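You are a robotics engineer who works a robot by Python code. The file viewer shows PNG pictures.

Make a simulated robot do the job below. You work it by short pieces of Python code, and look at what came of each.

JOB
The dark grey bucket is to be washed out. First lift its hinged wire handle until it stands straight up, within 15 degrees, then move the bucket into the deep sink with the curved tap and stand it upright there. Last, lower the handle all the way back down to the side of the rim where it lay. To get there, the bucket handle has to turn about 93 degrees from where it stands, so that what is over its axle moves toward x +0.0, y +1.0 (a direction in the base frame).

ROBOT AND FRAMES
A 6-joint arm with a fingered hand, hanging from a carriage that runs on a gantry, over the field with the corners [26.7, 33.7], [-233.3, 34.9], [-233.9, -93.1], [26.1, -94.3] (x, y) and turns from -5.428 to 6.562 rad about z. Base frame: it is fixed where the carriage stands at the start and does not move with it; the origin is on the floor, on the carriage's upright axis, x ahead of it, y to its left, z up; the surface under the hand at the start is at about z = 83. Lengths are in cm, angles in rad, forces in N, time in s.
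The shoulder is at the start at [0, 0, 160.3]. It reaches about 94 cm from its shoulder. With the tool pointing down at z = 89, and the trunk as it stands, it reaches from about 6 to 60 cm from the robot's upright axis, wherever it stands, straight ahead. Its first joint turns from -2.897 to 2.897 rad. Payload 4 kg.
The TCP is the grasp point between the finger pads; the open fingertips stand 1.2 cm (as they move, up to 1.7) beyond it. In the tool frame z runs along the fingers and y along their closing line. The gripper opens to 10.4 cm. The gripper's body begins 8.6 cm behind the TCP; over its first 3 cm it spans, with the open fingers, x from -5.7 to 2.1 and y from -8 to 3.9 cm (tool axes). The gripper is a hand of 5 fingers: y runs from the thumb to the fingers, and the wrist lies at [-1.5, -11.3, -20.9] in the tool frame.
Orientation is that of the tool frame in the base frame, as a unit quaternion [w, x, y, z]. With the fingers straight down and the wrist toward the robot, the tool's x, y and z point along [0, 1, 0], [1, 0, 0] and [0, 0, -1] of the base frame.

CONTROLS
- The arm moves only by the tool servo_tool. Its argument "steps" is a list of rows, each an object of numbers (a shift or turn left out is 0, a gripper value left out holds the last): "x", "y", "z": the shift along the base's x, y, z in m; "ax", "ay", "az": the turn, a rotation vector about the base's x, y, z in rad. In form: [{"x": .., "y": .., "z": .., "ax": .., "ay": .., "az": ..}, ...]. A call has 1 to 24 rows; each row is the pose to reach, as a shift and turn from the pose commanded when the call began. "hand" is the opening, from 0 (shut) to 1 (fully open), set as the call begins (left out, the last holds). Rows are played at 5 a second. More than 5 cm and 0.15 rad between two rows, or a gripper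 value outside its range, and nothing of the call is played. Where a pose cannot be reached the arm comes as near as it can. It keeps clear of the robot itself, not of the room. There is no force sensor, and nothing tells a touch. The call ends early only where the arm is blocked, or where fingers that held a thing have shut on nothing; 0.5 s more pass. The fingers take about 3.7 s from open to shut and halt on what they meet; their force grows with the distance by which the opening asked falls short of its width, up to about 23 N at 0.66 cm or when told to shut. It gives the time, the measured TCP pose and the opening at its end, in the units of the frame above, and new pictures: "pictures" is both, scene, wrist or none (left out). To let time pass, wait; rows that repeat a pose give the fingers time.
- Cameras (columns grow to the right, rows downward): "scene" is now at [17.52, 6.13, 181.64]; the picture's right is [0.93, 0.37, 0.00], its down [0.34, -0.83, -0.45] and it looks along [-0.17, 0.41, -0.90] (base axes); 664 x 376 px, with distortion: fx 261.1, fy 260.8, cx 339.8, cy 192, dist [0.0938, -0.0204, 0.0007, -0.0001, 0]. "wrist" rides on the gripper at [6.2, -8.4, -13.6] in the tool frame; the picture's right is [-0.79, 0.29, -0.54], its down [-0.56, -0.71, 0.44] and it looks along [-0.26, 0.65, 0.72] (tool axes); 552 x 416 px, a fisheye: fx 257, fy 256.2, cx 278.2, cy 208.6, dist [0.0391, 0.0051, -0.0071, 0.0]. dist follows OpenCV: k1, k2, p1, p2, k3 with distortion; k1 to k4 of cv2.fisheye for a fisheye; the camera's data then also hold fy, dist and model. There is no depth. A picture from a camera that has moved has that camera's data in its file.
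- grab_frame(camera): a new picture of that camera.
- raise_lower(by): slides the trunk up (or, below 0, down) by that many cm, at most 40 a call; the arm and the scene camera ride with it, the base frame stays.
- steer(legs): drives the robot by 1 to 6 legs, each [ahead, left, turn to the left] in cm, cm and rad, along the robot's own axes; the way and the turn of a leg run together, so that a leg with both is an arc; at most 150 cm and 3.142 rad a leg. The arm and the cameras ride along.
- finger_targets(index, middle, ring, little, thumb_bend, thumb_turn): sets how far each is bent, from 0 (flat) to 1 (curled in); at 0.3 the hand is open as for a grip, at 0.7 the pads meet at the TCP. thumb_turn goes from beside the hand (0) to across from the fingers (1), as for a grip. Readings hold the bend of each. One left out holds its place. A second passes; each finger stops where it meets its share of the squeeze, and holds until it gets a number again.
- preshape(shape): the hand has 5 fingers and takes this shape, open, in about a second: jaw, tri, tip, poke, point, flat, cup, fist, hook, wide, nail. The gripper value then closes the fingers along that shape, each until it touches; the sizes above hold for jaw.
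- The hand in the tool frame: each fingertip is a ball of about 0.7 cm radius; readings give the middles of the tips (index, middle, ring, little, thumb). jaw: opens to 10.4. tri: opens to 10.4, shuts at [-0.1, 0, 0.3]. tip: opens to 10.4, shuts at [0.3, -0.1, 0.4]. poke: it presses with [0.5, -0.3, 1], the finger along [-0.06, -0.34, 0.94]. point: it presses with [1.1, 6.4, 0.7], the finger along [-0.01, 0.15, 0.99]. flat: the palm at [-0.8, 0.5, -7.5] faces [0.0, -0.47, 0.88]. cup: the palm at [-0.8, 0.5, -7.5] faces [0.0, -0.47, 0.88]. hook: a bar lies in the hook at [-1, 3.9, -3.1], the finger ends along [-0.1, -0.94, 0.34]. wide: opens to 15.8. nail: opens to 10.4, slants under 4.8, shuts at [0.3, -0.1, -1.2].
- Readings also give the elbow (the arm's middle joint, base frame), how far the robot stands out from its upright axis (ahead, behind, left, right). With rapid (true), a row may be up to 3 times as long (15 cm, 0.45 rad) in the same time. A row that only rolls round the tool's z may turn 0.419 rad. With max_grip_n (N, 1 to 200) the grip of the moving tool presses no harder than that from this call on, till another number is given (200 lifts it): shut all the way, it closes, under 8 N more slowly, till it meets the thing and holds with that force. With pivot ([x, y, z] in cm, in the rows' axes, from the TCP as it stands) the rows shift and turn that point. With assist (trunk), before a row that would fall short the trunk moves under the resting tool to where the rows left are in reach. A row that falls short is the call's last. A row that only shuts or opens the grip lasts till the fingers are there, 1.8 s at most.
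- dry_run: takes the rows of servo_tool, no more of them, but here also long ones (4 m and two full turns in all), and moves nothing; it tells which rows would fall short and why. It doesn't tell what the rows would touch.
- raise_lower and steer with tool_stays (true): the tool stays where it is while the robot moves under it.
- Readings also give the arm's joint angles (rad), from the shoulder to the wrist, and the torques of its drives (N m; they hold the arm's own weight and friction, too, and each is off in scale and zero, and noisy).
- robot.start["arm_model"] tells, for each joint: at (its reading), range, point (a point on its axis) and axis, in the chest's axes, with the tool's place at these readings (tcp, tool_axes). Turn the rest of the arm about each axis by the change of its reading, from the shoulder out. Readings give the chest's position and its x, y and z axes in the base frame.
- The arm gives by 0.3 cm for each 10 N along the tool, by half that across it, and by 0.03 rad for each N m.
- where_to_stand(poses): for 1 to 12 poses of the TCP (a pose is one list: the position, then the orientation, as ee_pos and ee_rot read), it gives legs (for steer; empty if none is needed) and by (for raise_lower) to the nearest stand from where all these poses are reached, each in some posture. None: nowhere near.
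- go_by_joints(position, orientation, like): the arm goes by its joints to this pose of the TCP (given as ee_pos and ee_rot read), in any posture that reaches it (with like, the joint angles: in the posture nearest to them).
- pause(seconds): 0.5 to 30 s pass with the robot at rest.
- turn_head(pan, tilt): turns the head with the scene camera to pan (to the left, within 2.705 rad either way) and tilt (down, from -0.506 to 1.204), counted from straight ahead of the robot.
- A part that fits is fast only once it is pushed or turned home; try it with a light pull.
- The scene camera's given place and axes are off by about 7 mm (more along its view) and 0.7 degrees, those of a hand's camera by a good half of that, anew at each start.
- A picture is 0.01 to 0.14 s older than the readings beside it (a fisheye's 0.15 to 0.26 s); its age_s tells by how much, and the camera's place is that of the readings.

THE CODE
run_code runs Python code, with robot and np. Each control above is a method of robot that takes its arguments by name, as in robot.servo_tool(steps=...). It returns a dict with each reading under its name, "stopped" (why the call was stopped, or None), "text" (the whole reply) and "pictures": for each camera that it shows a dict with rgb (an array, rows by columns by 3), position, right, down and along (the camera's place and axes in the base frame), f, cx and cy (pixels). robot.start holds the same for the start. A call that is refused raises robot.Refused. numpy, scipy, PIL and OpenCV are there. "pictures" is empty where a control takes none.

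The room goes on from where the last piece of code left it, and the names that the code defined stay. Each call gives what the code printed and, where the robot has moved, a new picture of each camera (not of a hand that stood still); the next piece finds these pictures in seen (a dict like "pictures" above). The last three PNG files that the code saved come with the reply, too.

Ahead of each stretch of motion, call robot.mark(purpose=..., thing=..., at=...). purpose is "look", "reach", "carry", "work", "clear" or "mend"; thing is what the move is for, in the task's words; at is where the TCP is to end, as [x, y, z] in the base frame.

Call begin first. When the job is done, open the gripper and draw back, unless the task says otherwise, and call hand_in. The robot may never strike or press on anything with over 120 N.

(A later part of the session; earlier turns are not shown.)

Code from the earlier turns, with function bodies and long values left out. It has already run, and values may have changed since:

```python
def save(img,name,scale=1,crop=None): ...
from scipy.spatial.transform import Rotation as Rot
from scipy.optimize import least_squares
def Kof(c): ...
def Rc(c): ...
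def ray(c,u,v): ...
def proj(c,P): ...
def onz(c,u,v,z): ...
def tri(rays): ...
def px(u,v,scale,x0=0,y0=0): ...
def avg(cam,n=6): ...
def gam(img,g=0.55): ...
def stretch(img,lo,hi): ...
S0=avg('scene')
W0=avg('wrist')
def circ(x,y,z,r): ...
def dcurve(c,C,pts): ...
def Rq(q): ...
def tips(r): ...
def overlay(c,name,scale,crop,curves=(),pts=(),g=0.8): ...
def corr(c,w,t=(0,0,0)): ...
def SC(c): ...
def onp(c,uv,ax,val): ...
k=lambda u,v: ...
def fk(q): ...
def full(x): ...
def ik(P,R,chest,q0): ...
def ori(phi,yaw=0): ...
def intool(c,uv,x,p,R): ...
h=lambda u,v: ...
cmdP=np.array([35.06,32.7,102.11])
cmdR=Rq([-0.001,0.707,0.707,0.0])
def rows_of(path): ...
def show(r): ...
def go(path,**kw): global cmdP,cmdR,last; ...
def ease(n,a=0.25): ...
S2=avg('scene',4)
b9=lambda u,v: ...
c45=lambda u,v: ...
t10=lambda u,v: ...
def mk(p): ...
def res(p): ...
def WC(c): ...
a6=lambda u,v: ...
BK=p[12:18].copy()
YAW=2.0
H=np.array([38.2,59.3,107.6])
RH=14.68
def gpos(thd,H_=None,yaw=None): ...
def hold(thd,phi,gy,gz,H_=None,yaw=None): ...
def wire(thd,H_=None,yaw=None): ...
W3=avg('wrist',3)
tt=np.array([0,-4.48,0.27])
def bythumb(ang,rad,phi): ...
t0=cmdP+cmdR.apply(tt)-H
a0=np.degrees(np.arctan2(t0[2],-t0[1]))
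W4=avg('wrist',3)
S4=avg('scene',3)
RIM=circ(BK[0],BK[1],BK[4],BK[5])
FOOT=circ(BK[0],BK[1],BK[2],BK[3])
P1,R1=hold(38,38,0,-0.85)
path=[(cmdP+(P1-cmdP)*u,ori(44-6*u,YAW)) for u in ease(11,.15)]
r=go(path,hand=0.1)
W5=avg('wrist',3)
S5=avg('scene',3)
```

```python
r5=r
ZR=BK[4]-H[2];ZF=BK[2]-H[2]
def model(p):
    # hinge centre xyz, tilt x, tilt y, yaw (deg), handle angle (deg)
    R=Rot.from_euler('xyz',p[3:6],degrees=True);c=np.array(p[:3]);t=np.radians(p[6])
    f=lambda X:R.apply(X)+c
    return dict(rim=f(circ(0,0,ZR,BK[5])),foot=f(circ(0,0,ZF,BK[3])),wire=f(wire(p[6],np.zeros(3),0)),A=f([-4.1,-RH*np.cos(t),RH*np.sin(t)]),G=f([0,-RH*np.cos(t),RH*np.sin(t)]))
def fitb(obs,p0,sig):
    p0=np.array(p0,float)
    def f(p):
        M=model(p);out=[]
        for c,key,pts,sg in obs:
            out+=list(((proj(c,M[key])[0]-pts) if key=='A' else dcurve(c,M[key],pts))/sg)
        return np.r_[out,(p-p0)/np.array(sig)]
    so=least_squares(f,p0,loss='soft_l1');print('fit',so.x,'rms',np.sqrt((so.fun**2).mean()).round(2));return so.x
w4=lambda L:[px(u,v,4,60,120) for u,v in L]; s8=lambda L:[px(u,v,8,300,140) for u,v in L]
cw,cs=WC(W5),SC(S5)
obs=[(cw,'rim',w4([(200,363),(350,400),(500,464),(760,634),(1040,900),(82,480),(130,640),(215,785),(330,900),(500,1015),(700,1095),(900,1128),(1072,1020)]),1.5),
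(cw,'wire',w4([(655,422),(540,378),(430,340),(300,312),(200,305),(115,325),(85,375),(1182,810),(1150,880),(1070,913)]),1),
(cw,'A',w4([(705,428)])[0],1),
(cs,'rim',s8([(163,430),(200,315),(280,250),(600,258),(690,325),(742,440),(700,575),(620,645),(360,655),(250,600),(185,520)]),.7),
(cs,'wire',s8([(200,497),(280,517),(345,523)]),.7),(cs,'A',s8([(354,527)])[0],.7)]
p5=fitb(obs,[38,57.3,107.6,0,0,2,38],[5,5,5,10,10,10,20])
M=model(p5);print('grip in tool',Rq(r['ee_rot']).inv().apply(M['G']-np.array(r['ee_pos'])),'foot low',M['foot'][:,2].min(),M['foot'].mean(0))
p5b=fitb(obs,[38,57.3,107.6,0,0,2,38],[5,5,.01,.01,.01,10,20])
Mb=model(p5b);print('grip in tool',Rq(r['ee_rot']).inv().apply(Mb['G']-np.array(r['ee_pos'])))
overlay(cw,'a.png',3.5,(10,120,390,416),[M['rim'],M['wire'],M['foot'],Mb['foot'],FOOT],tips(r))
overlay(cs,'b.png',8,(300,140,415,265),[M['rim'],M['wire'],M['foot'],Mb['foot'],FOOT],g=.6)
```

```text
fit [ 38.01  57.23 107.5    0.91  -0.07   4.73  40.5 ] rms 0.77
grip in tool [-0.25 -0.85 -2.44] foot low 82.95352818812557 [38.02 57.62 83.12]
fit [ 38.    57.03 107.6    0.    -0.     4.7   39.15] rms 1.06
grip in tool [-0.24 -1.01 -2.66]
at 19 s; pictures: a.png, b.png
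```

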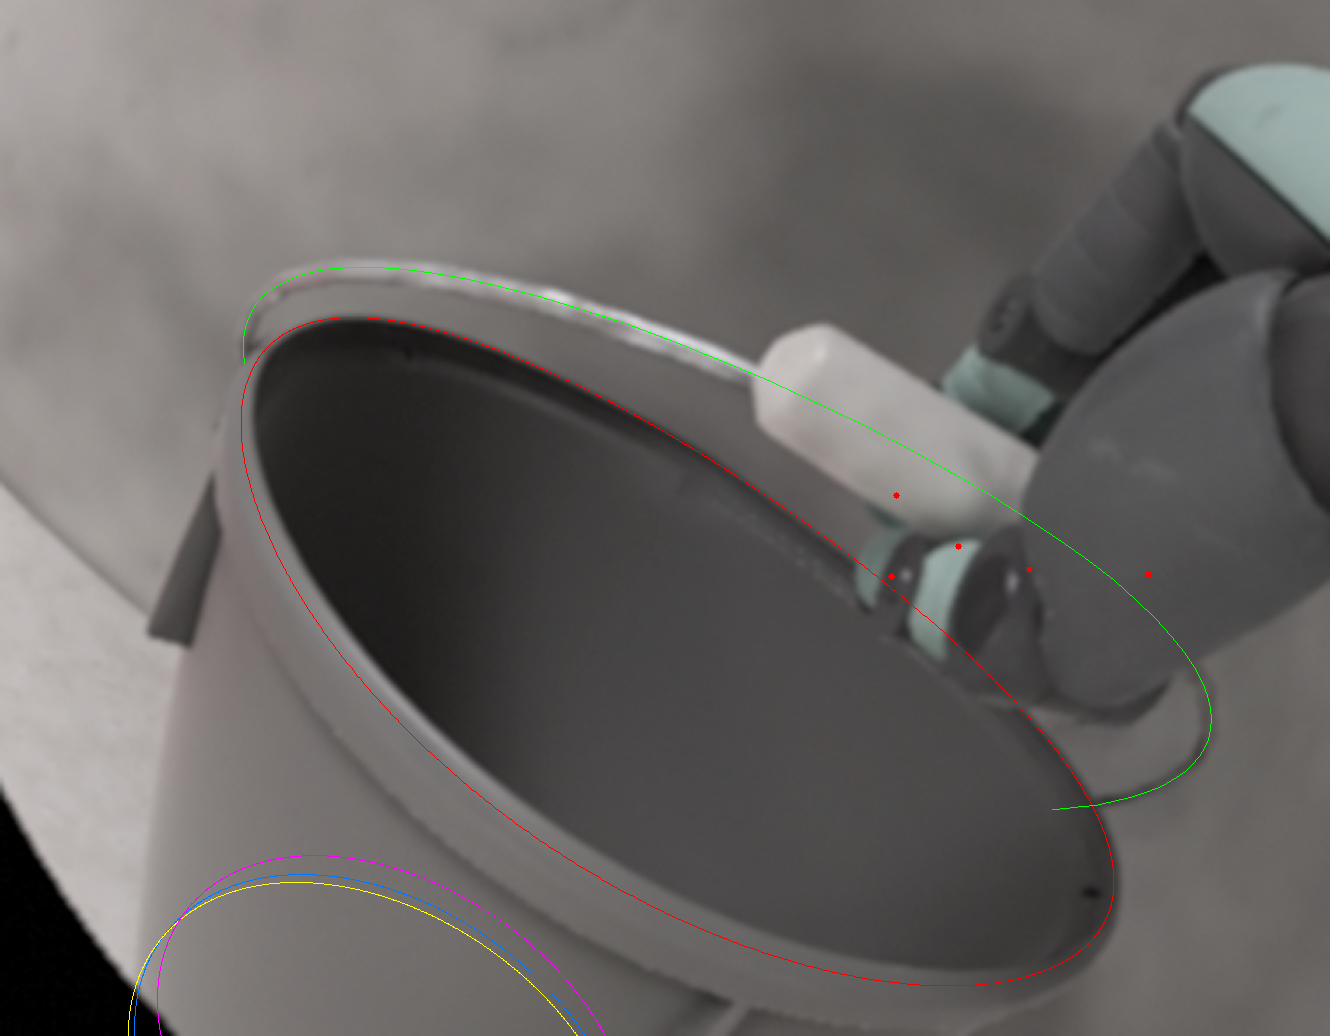

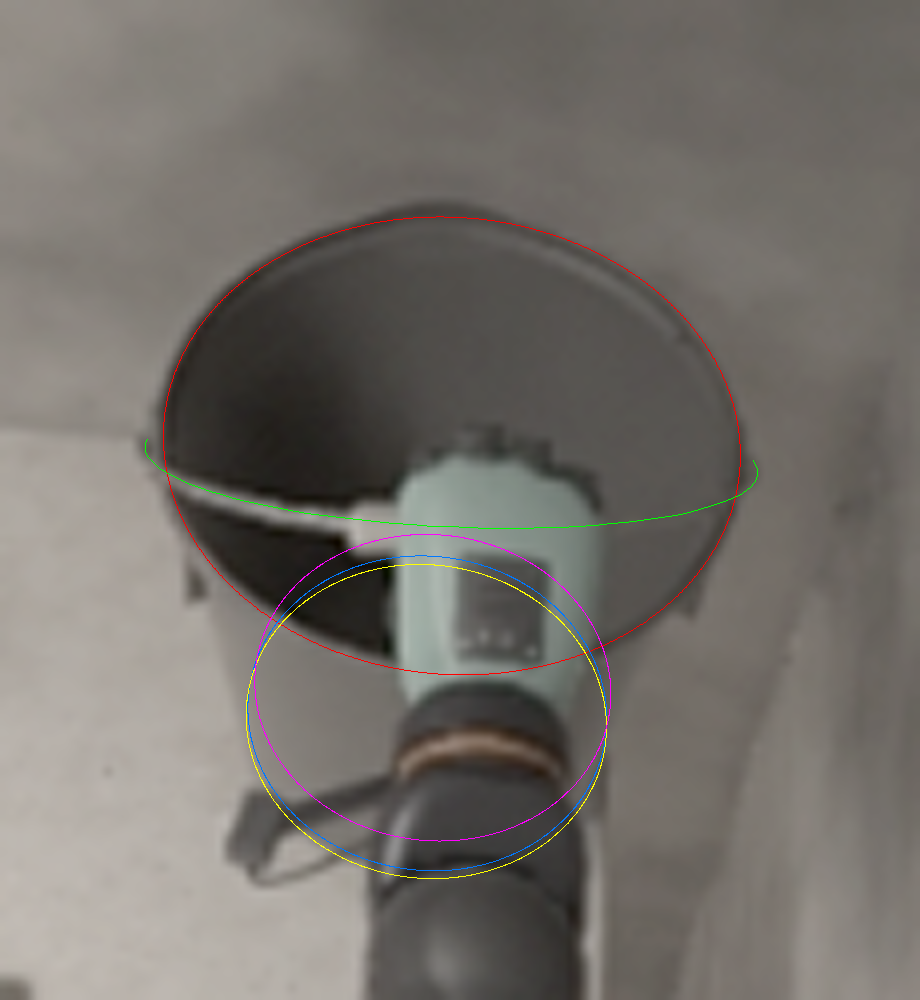

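```python
H=np.array([38.0,57.2,107.55]);YAW=4.0
axis=Rot.from_euler('z',YAW,degrees=True).apply([-1,0,0])
path=[]
for u in ease(13):
    Q=Rot.from_rotvec(axis*np.radians(50*u)); path.append((H+Q.apply(cmdP-H),Q*cmdR))
print(path[-1][0],robot.dry_run(steps=rows_of(path))['text'])
robot.mark(purpose='work',thing='bucket handle',at=path[-1][0].tolist())
r=go(path);r6=r
W6=avg('wrist',3);S6=avg('scene',4)
M=model([*H,0,0,4.7,90])
overlay(WC(W6),'a.png',2.5,None,[M['rim'],M['wire'],M['foot']],tips(r))
overlay(SC(S6),'b.png',8,(300,130,415,255),[M['rim'],M['wire'],M['foot']],g=.6)
```

```text
[ 37.9   58.09 119.8 ] every row is in reach
fingertips at the last pose, as now bent (base frame): [[37.3, 57.7, 119.6], [38.8, 57.9, 119.5], [40.4, 58.0, 119.8], [42.1, 58.5, 121.1], [37.9, 55.9, 119.4]]
stopped None t 22.4 pos [37.89, 58.01, 119.83] cmd [ 37.9   58.09 119.8 ] rot err deg [ 0.13 -0.    0.01]
  grip_width 1.15
  bend [0.66, 0.66, 0.66, 0.67, 0.65, 1.0]
  fingertips [[0.69, 1.24, 0.4], [-1.01, 1.16, 0.43], [-2.79, 1.31, 0.01], [-4.56, 1.2, -1.22], [-0.01, -1.34, 0.3]]
  joint angles [-1.197, 0.827, 0.0, 0.819, -0.431, -0.958, 0.01]
  joint torques [0.68, 23.38, 0.14, 8.52, 0.23, 0.86, -0.1]
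  chest position [19.84, -13.15, 164.27]
at 22 s; pictures: scene, wrist, a.png, b.png
```

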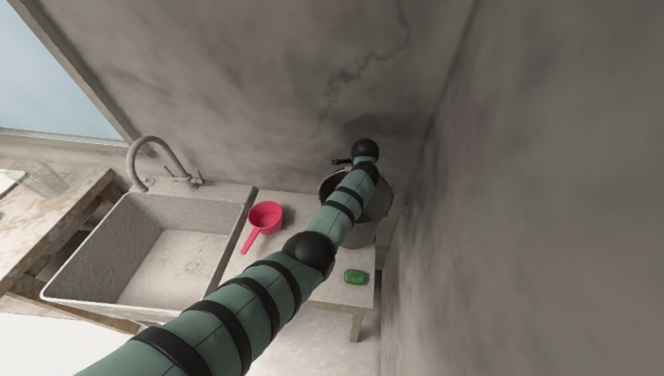

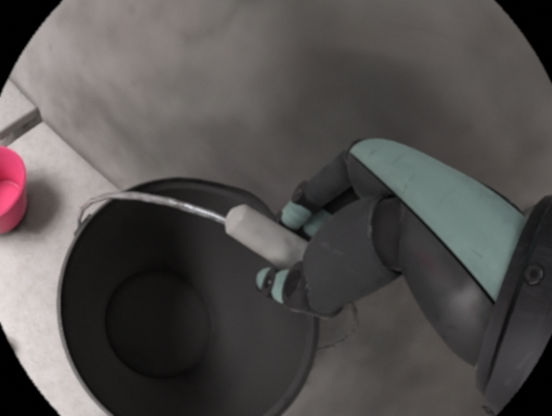

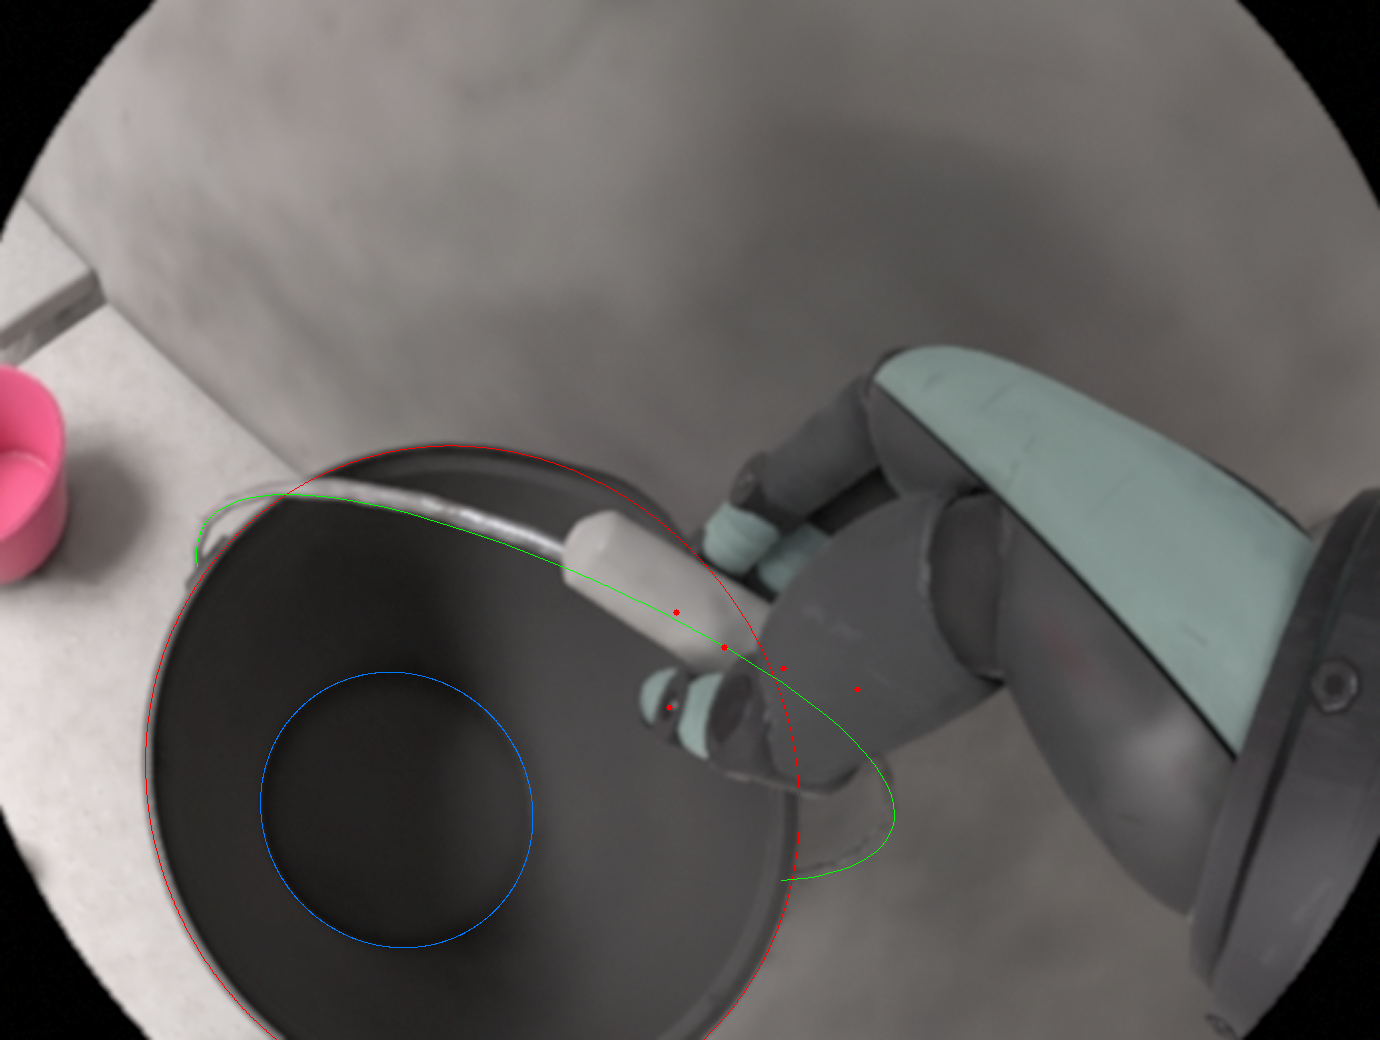

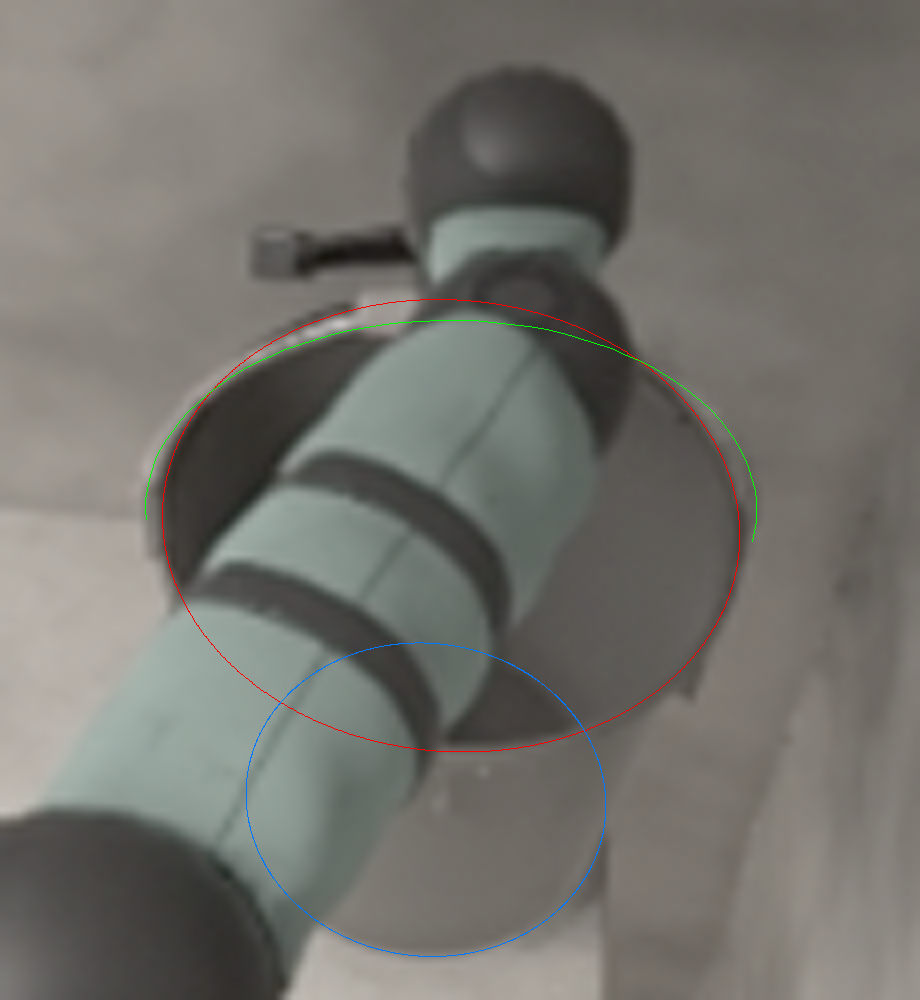

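```python
SA=dict(S2);SA['rgb']=np.mean([c['rgb'].astype(float) for c in (S2,S4,S5)],0).astype(np.uint8)
save(SA['rgb'],'a.png',7,(110,125,300,265))
save(S0['rgb'],'b.png',8,(200,55,365,225))
```

```text
at 22 s; pictures: a.png, b.png
```

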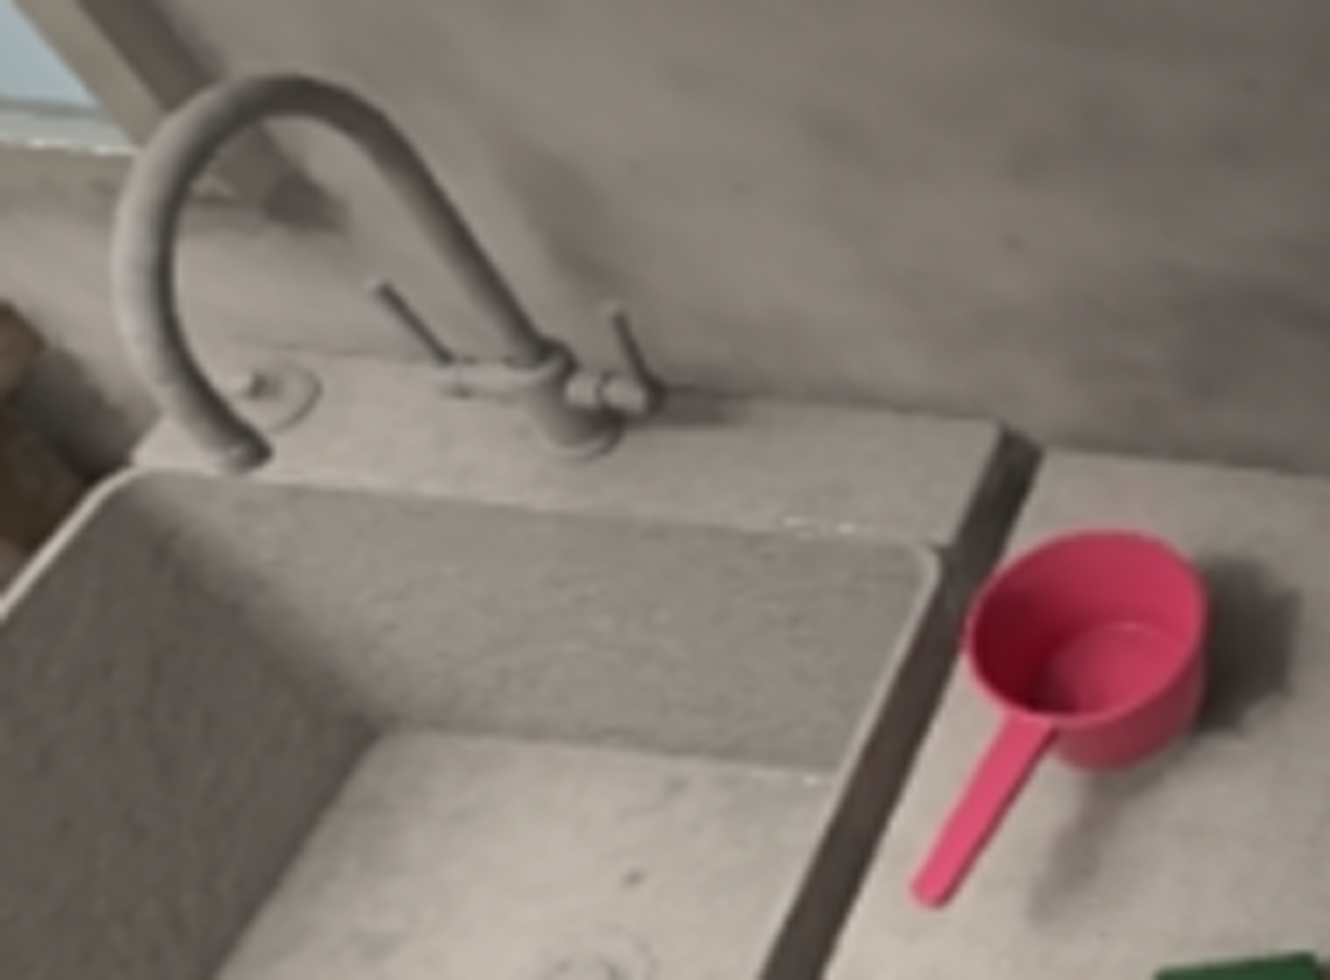

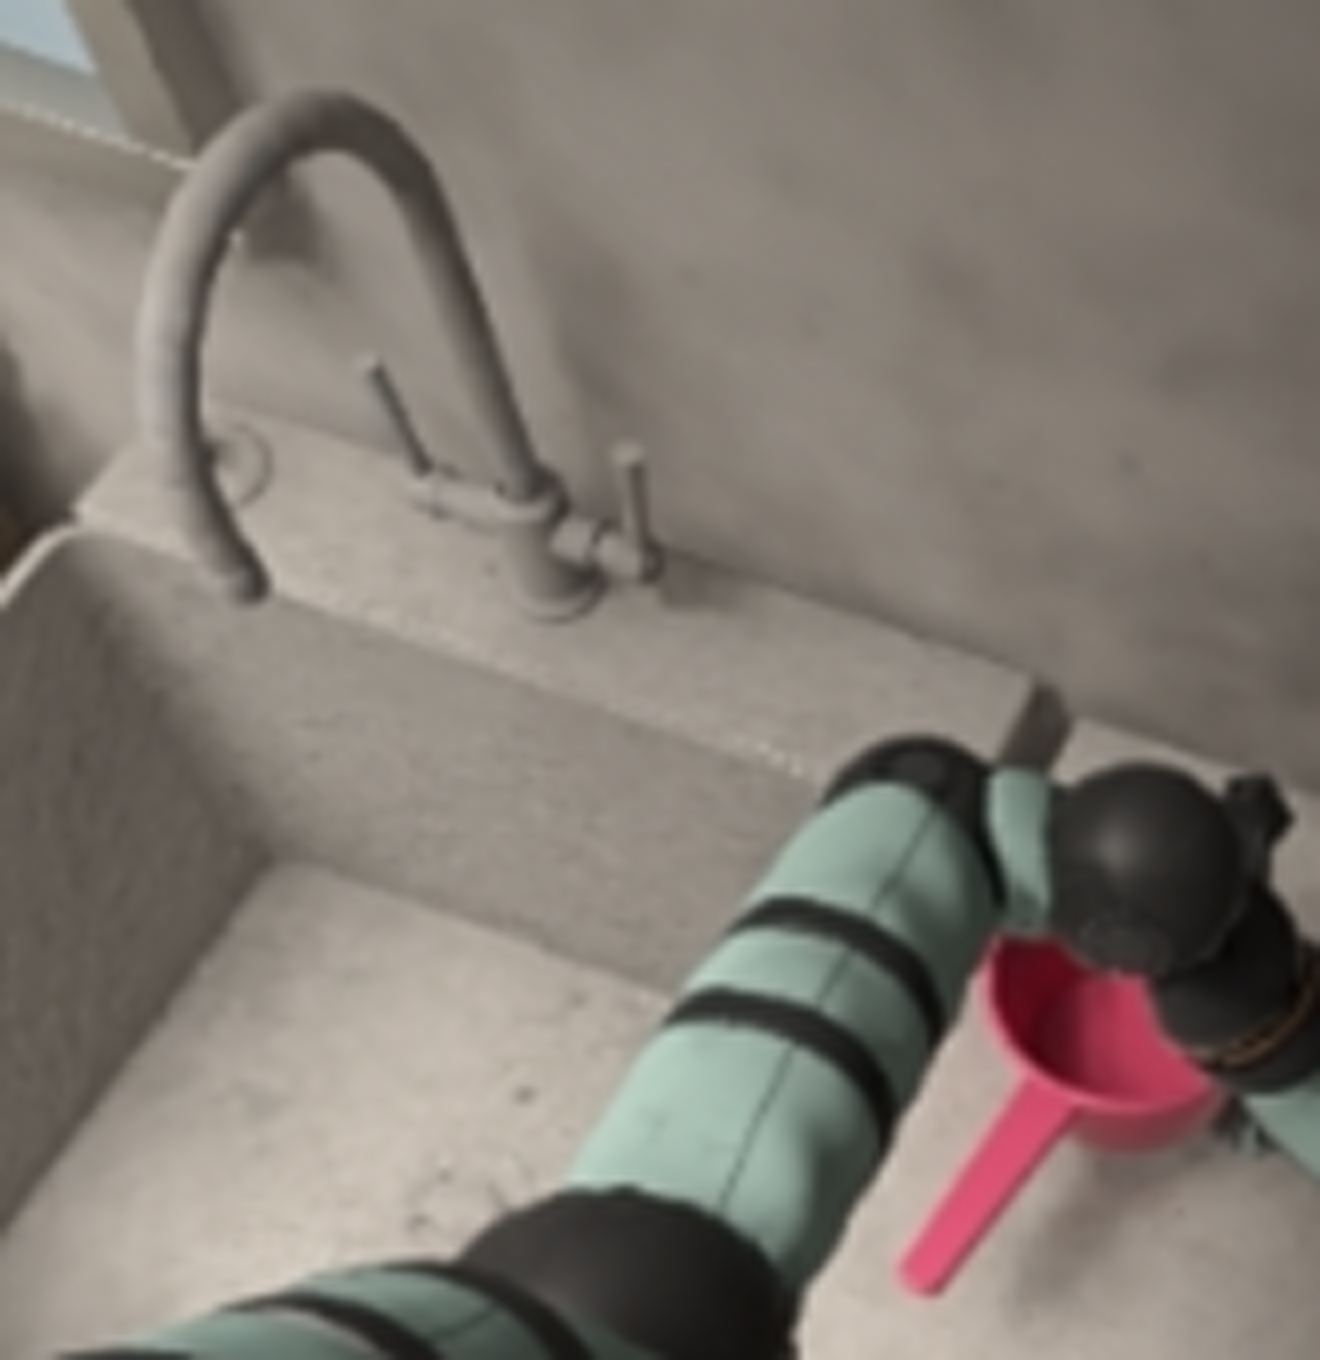

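```python
ca,cb=SC(SA),SC(S0);fa=lambda u,v:px(u,v,7,110,125);fb=lambda u,v:px(u,v,8,200,55)
for n,a,b in [('spout',(246,455),(246,587)),('leverL',(380,288),(372,368)),('leverR',(612,310),(629,456)),('neck',(540,358),(531,487)),('base',(580,430),(557,587)),('ledge',(1003,426),(1035,681)),('wallspot',(1013,241),(1128,462)),('floorspot',(632,878),(524,1094)),('scooptip',(930,897),(919,1282)),('scoopjoin',(1035,716),(1055,1090))]:
    print(n,tri([ray(ca,*fa(*a)),ray(cb,*fb(*b))]))
print('ledge',tri([ray(ca,*fa(1003,426)),ray(cb,*fb(1035,681)),ray(WC(W6),*h(95,270))]))
so=least_squares(lambda p:np.r_[dcurve(ca,circ(*p),[fa(*q) for q in [(968,635),(1010,565),(1110,531),(1190,565),(1205,620),(1160,690),(1070,722),(990,690)]]),dcurve(WC(W0),circ(*p),[h(*q) for q in [(50,735),(180,765),(280,850),(345,980)]])/3,dcurve(WC(W6),circ(*p),[h(*q) for q in [(10,366),(50,388),(65,440),(50,495),(15,545)]])/2],[-1,56,92,7]);print('scoop rim',so.x,np.abs(so.fun).max())
q=r6['joint angles'];chest=np.array(r6['chest position'])
for dz in (4,8,12,15):
  for ph in (88,80):
    q_,e=ik(cmdP+[0,0,dz],ori(ph,4),chest,q);print(dz,ph,q_,round(e,2))
print(cmdR.as_matrix())
```

```text
spout (array([-39.49,  49.13, 109.12]), [0.07, 0.07])
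leverL (array([-47.82,  68.75, 100.68]), [0.09, 0.09])
leverR (array([-33.21,  68.71, 100.7 ]), [0.0, 0.0])
neck (array([-40.91,  69.36,  94.5 ]), [0.12, 0.12])
base (array([-39.37,  67.14,  89.78]), [0.0, 0.0])
ledge (array([-13.44,  73.33,  86.88]), [0.0, 0.0])
wallspot (array([ -8.43,  74.34, 104.76]), [0.05, 0.05])
floorspot (array([-41.66,  50.33,  56.53]), [0.08, 0.08])
scooptip (array([-3.51, 36.11, 91.71]), [0.08, 0.08])
scoopjoin (array([-1.29, 47.4 , 92.5 ]), [0.07, 0.07])
ledge (array([-14.62,  75.47,  83.91]), [0.34, 0.19, 0.16])
scoop rim [-0.33 54.84 91.27  7.29] 2.204187034032571
4 88 [-1.17  0.88  0.    0.86 -0.59 -1.03  0.14] 0.0
4 80 [-1.15  0.77  0.    1.   -0.61 -0.92  0.16] 0.0
8 88 [-1.16  0.91  0.    0.91 -0.71 -1.1   0.26] 0.0
8 80 [-1.14  0.81  0.    1.06 -0.71 -1.    0.27] 0.0
12 88 [-1.15  0.97  0.    0.94 -0.84 -1.16  0.4 ] 0.0
12 80 [-1.13  0.86  0.    1.1  -0.83 -1.06  0.4 ] 0.0
15 88 [-1.14  1.02  0.    0.94 -0.95 -1.19  0.51] 0.0
15 80 [-1.12  0.91  0.    1.12 -0.93 -1.1   0.5 ] 0.0
[[-1.   -0.05  0.03]
 [-0.05  1.    0.04]
 [-0.03  0.04 -1.  ]]
at 22 s; pictures: none, as the robot has not moved
```

```python
robot.mark(purpose='carry',thing='dark grey bucket',at=[-42,39,93.5])
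path=[(cmdP+[0,-0.6*min(1,dz/2),dz],cmdR) for dz in (0.05,0.15,0.35,0.7,1.2,1.9,2.7,3.3)]
r=go(path,hand=0.0);r7=r
W7=avg('wrist',1);S7=avg('scene',1)
M=model([*(H+[0,0,2.5]),0,0,4.7,90])
overlay(WC(W7),'a.png',2.5,None,[M['rim'],M['wire'],M['foot']],tips(r))
overlay(SC(S7),'b.png',8,(300,130,415,255),[M['rim'],M['wire'],M['foot']],g=.6)
```

```text
stopped None t 26.1 pos [37.69, 57.44, 123.2] cmd [ 37.9   57.49 123.1 ] rot err deg [0.24 0.11 0.02]
  grip_width 0.11
  bend [0.71, 0.72, 0.72, 0.7, 0.69, 1.0]
  fingertips [[0.6, 0.53, 0.38], [-1.01, 0.2, 0.18], [-2.59, 0.02, -0.03], [-4.54, 0.8, -1.38], [0.03, -0.5, 0.16]]
  joint angles [-1.183, 0.82, 0.0, 0.944, -0.532, -1.059, 0.113]
  joint torques [0.3, 26.68, 0.54, 9.41, 0.36, 1.36, -0.04]
  chest position [19.83, -13.18, 164.27]
at 26 s; pictures: scene, wrist, a.png, b.png
```

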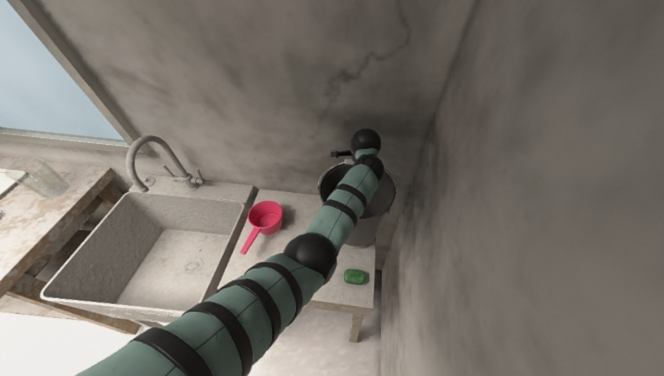

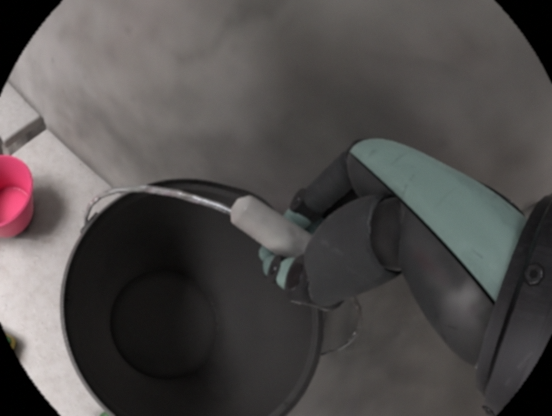

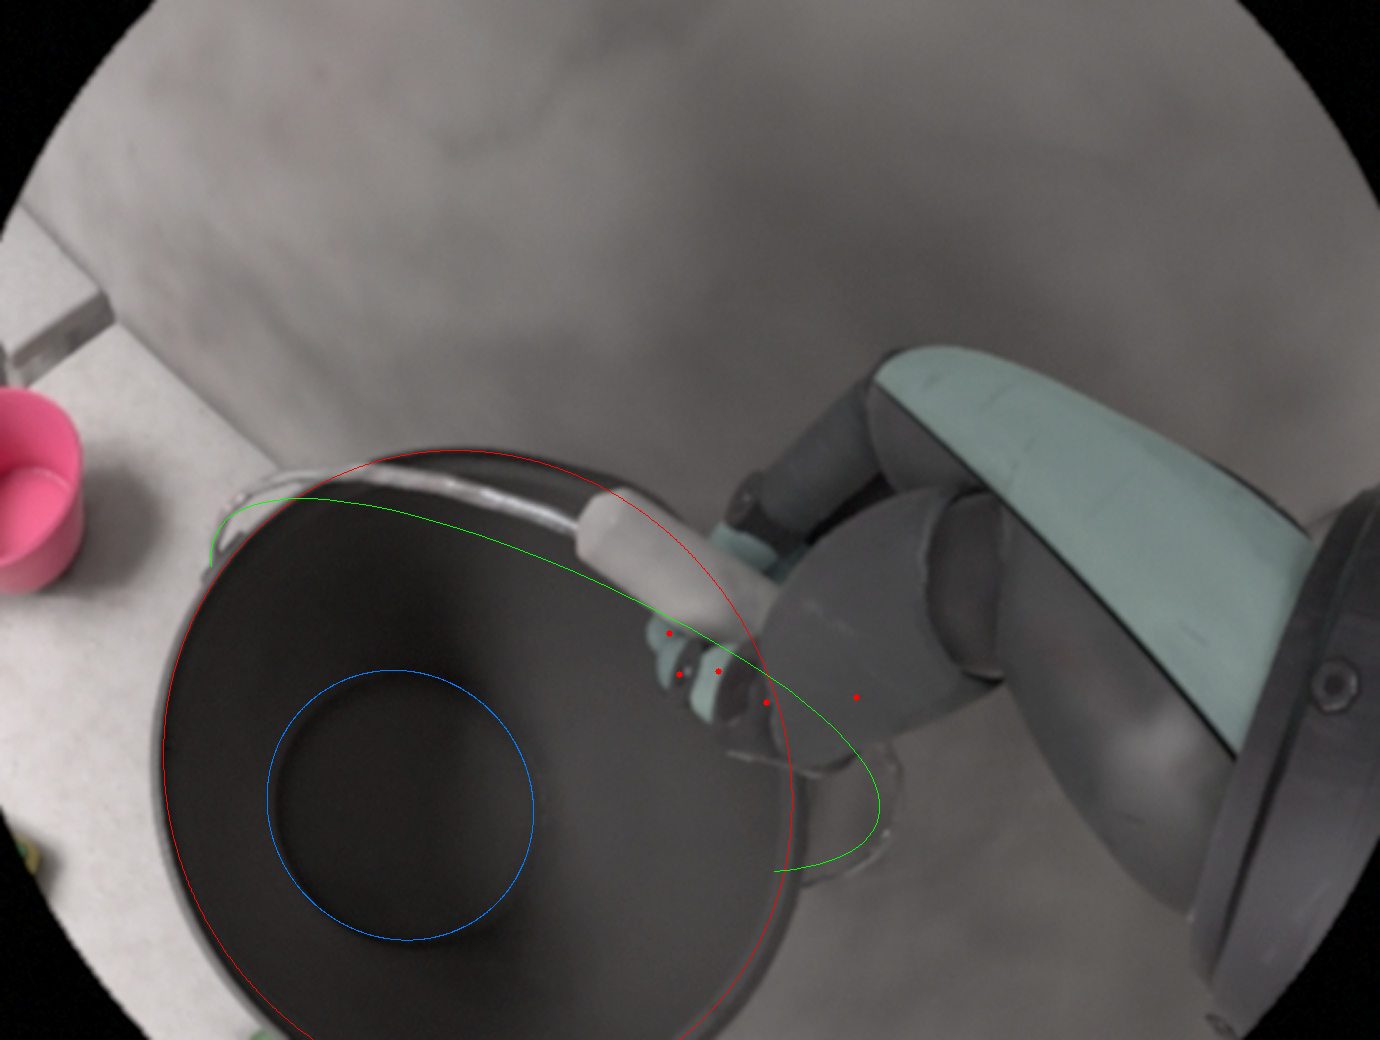

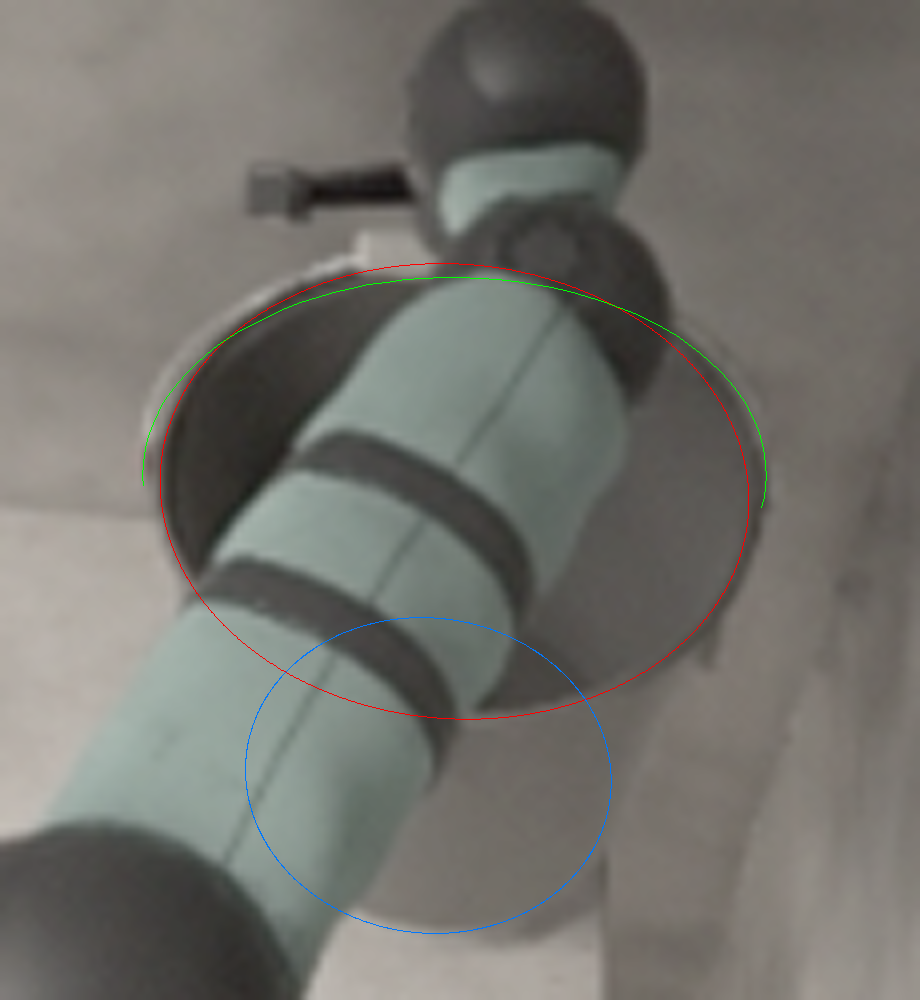

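```python
path=[(cmdP+np.array([0,-3*u,10*u]),cmdR) for u in ease(9,.4)]
print(robot.dry_run(steps=rows_of(path))['text'])
r=go(path);r8=r
W8=avg('wrist',1);S8=avg('scene',1)
M=model([38.3,54.6,121.4,0,-1,4.7,90])
overlay(WC(W8),'a.png',2.5,None,[M['rim'],M['wire'],M['foot']],tips(r))
overlay(SC(S8),'b.png',7,(295,105,420,250),[M['rim'],M['wire'],M['foot']],g=.6)
```

```text
every row is in reach
fingertips at the last pose, as now bent (base frame): [[37.1, 54.9, 132.8], [38.8, 54.7, 132.9], [40.4, 54.5, 133.2], [42.2, 55.4, 134.5], [37.8, 54.0, 133.0]]
stopped None t 29.1 pos [37.79, 54.4, 132.99] cmd [ 37.9   54.49 133.1 ] rot err deg [0.01 0.11 0.01]
  grip_width 0.04
  bend [0.71, 0.72, 0.72, 0.7, 0.72, 1.0]
  fingertips [[0.6, 0.53, 0.38], [-1.01, 0.2, 0.18], [-2.59, 0.02, -0.03], [-4.52, 0.9, -1.28], [0.03, -0.5, 0.16]]
  joint angles [-1.112, 0.904, 0.0, 1.147, -1.121, -1.243, 0.679]
  joint torques [0.96, 26.45, 0.43, 9.12, 1.18, 1.1, -0.12]
  chest position [19.83, -13.18, 164.27]
at 29 s; pictures: scene, wrist, a.png, b.png
```

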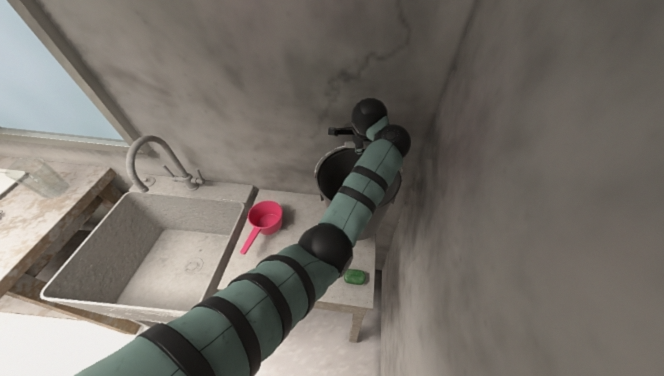

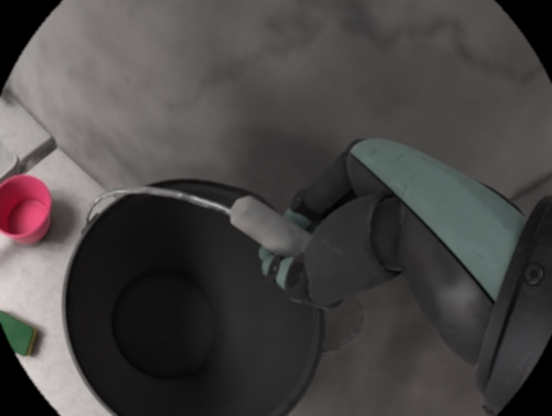

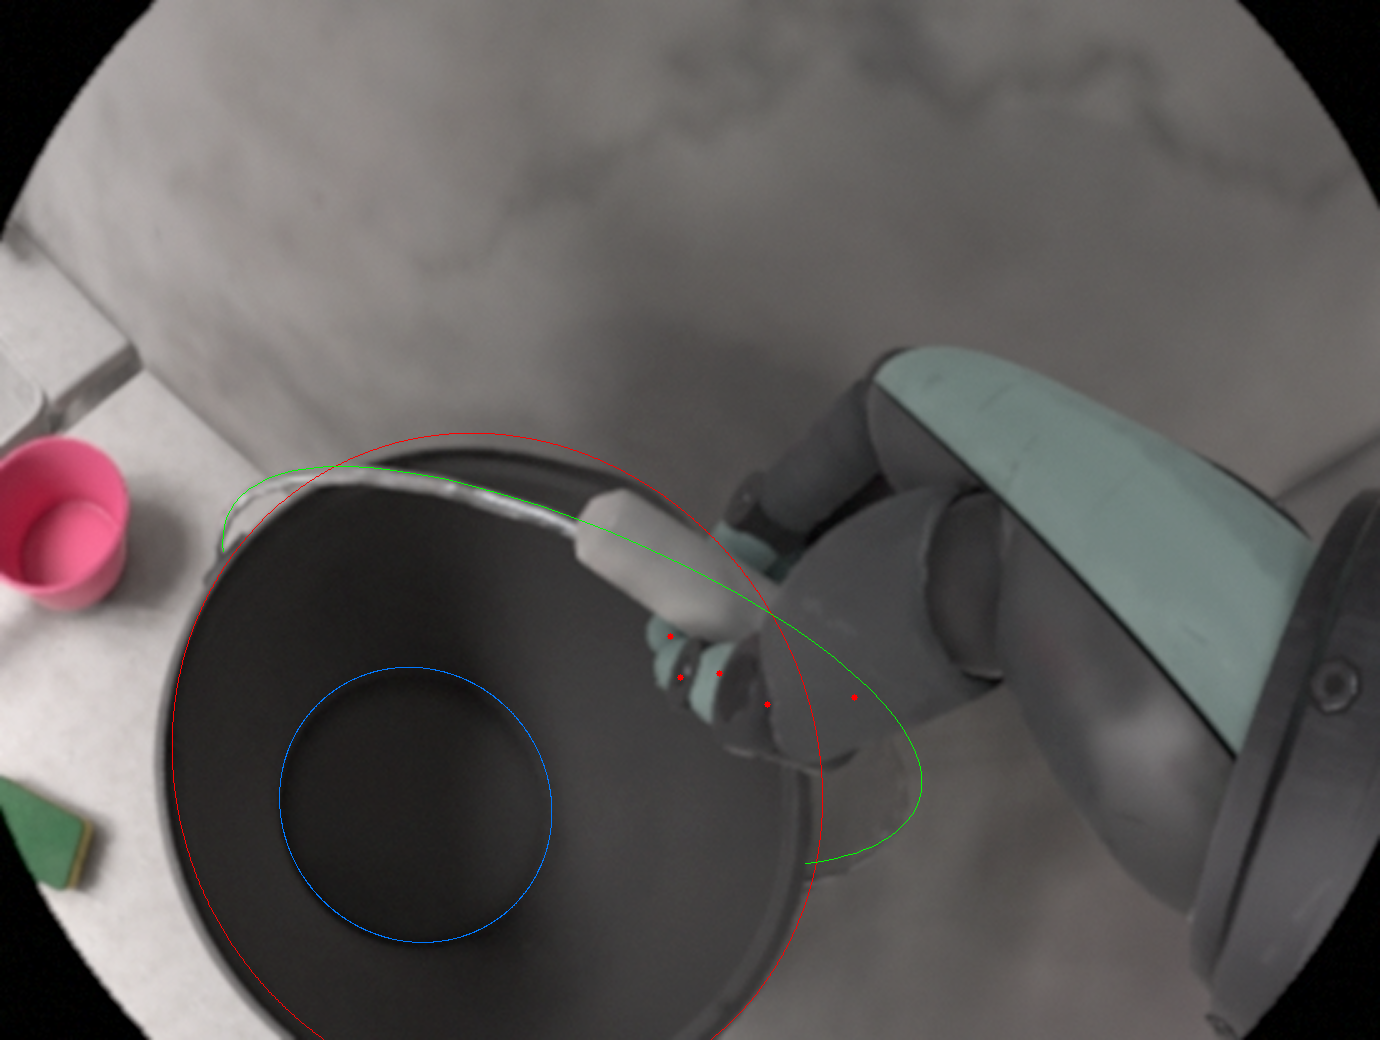

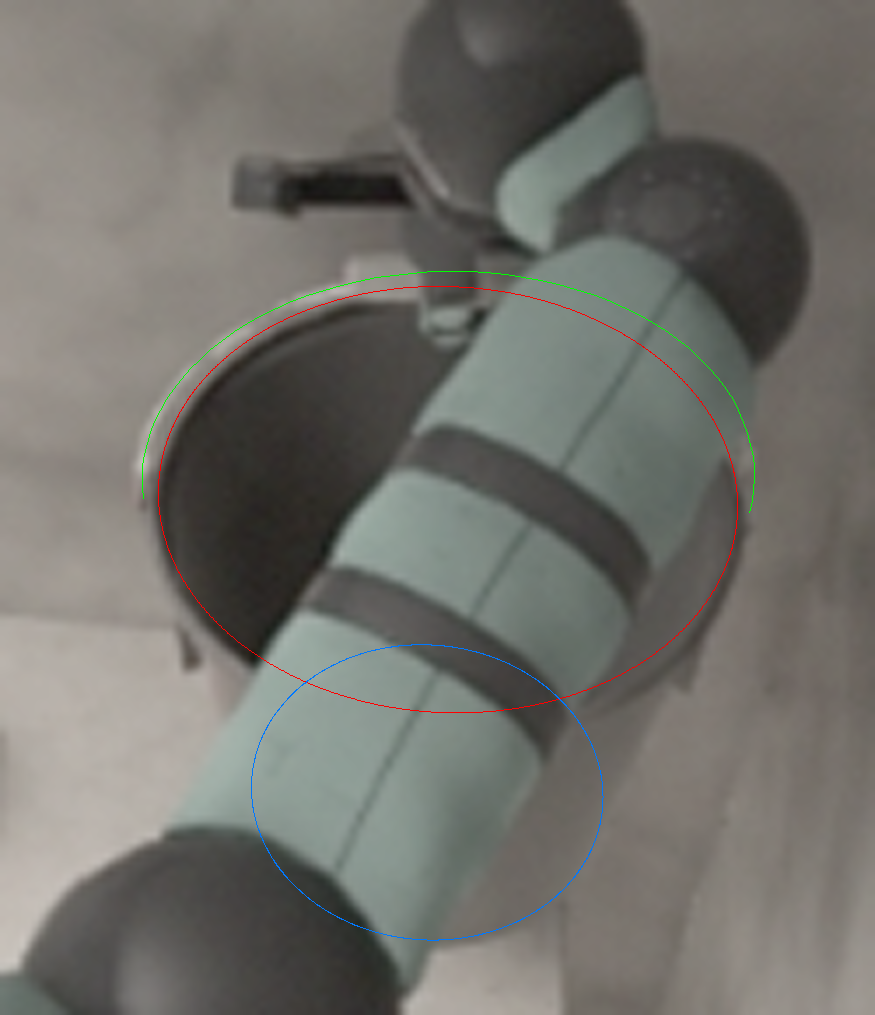

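```python
r=robot.steer(legs=[[-79.6,-25.8,0]]);r9=r
print(r['text'])
W9=avg('wrist',1);S9=avg('scene',1)
off=np.array([0.1,-0.4,-11.9])
M=model([*(np.array(r['ee_pos'])+off),0,-1,4.7,90])
def box(x0,x1,y0,y1,z):
    c=[(x0,y0),(x1,y0),(x1,y1),(x0,y1),(x0,y0)]
    return np.array([[a[0]+(b[0]-a[0])*t,a[1]+(b[1]-a[1])*t,z] for a,b in zip(c,c[1:]) for t in np.linspace(0,1,25)])
overlay(WC(W9),'a.png',2.5,None,[M['rim'],box(-70.5,-14.5,15.4,64,85)],[[-39.5,49.1,109.1],[-42,51.6,105.6]])
overlay(SC(S9),'b.png',5,(235,95,475,330),[M['rim'],box(-70.5,-14.5,15.4,64,85),box(-66.3,-18.5,19,60.4,56.4)],[[-39.5,49.1,109.1],[-42,51.6,105.6]],g=.8)
```

```text
clock: 34.3
ee_pos: [-44.35, 28.34, 133.14]
ee_rot: [0.012, -0.022, 1.0, 0.018]
grip_width: 0.01
shape: jaw
bend: [0.71, 0.72, 0.72, 0.7, 0.72, 1.0]
fingertips: [[0.6, 0.53, 0.38], [-1.01, 0.2, 0.18], [-2.63, 0.06, -0.07], [-4.5, 0.94, -1.41], [0.03, -0.5, 0.16]]
joint angles: [-1.112, 0.904, 0.0, 1.147, -1.121, -1.243, 0.679]
joint torques: [1.01, 27.14, 0.62, 8.59, 0.94, 1.12, 0.01]
elbow: [-48.13, -10.54, 143.89]
trunk travel left (down, up): [-59.3, 0.5]
robot x, y, heading: [-62.23, -39.31, -0.01]
stands out: [30.6, 9.5, 72.0, 9.9]
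chest position: [-62.45, -39.18, 164.3]
chest axes: [[1.0, -0.0032, -0.0001], [0.0032, 1.0, -0.0003], [0.0001, 0.0003, 1.0]]
head pan, tilt: [1.7, 0.899]
at 34 s; pictures: scene, wrist, a.png, b.png
```

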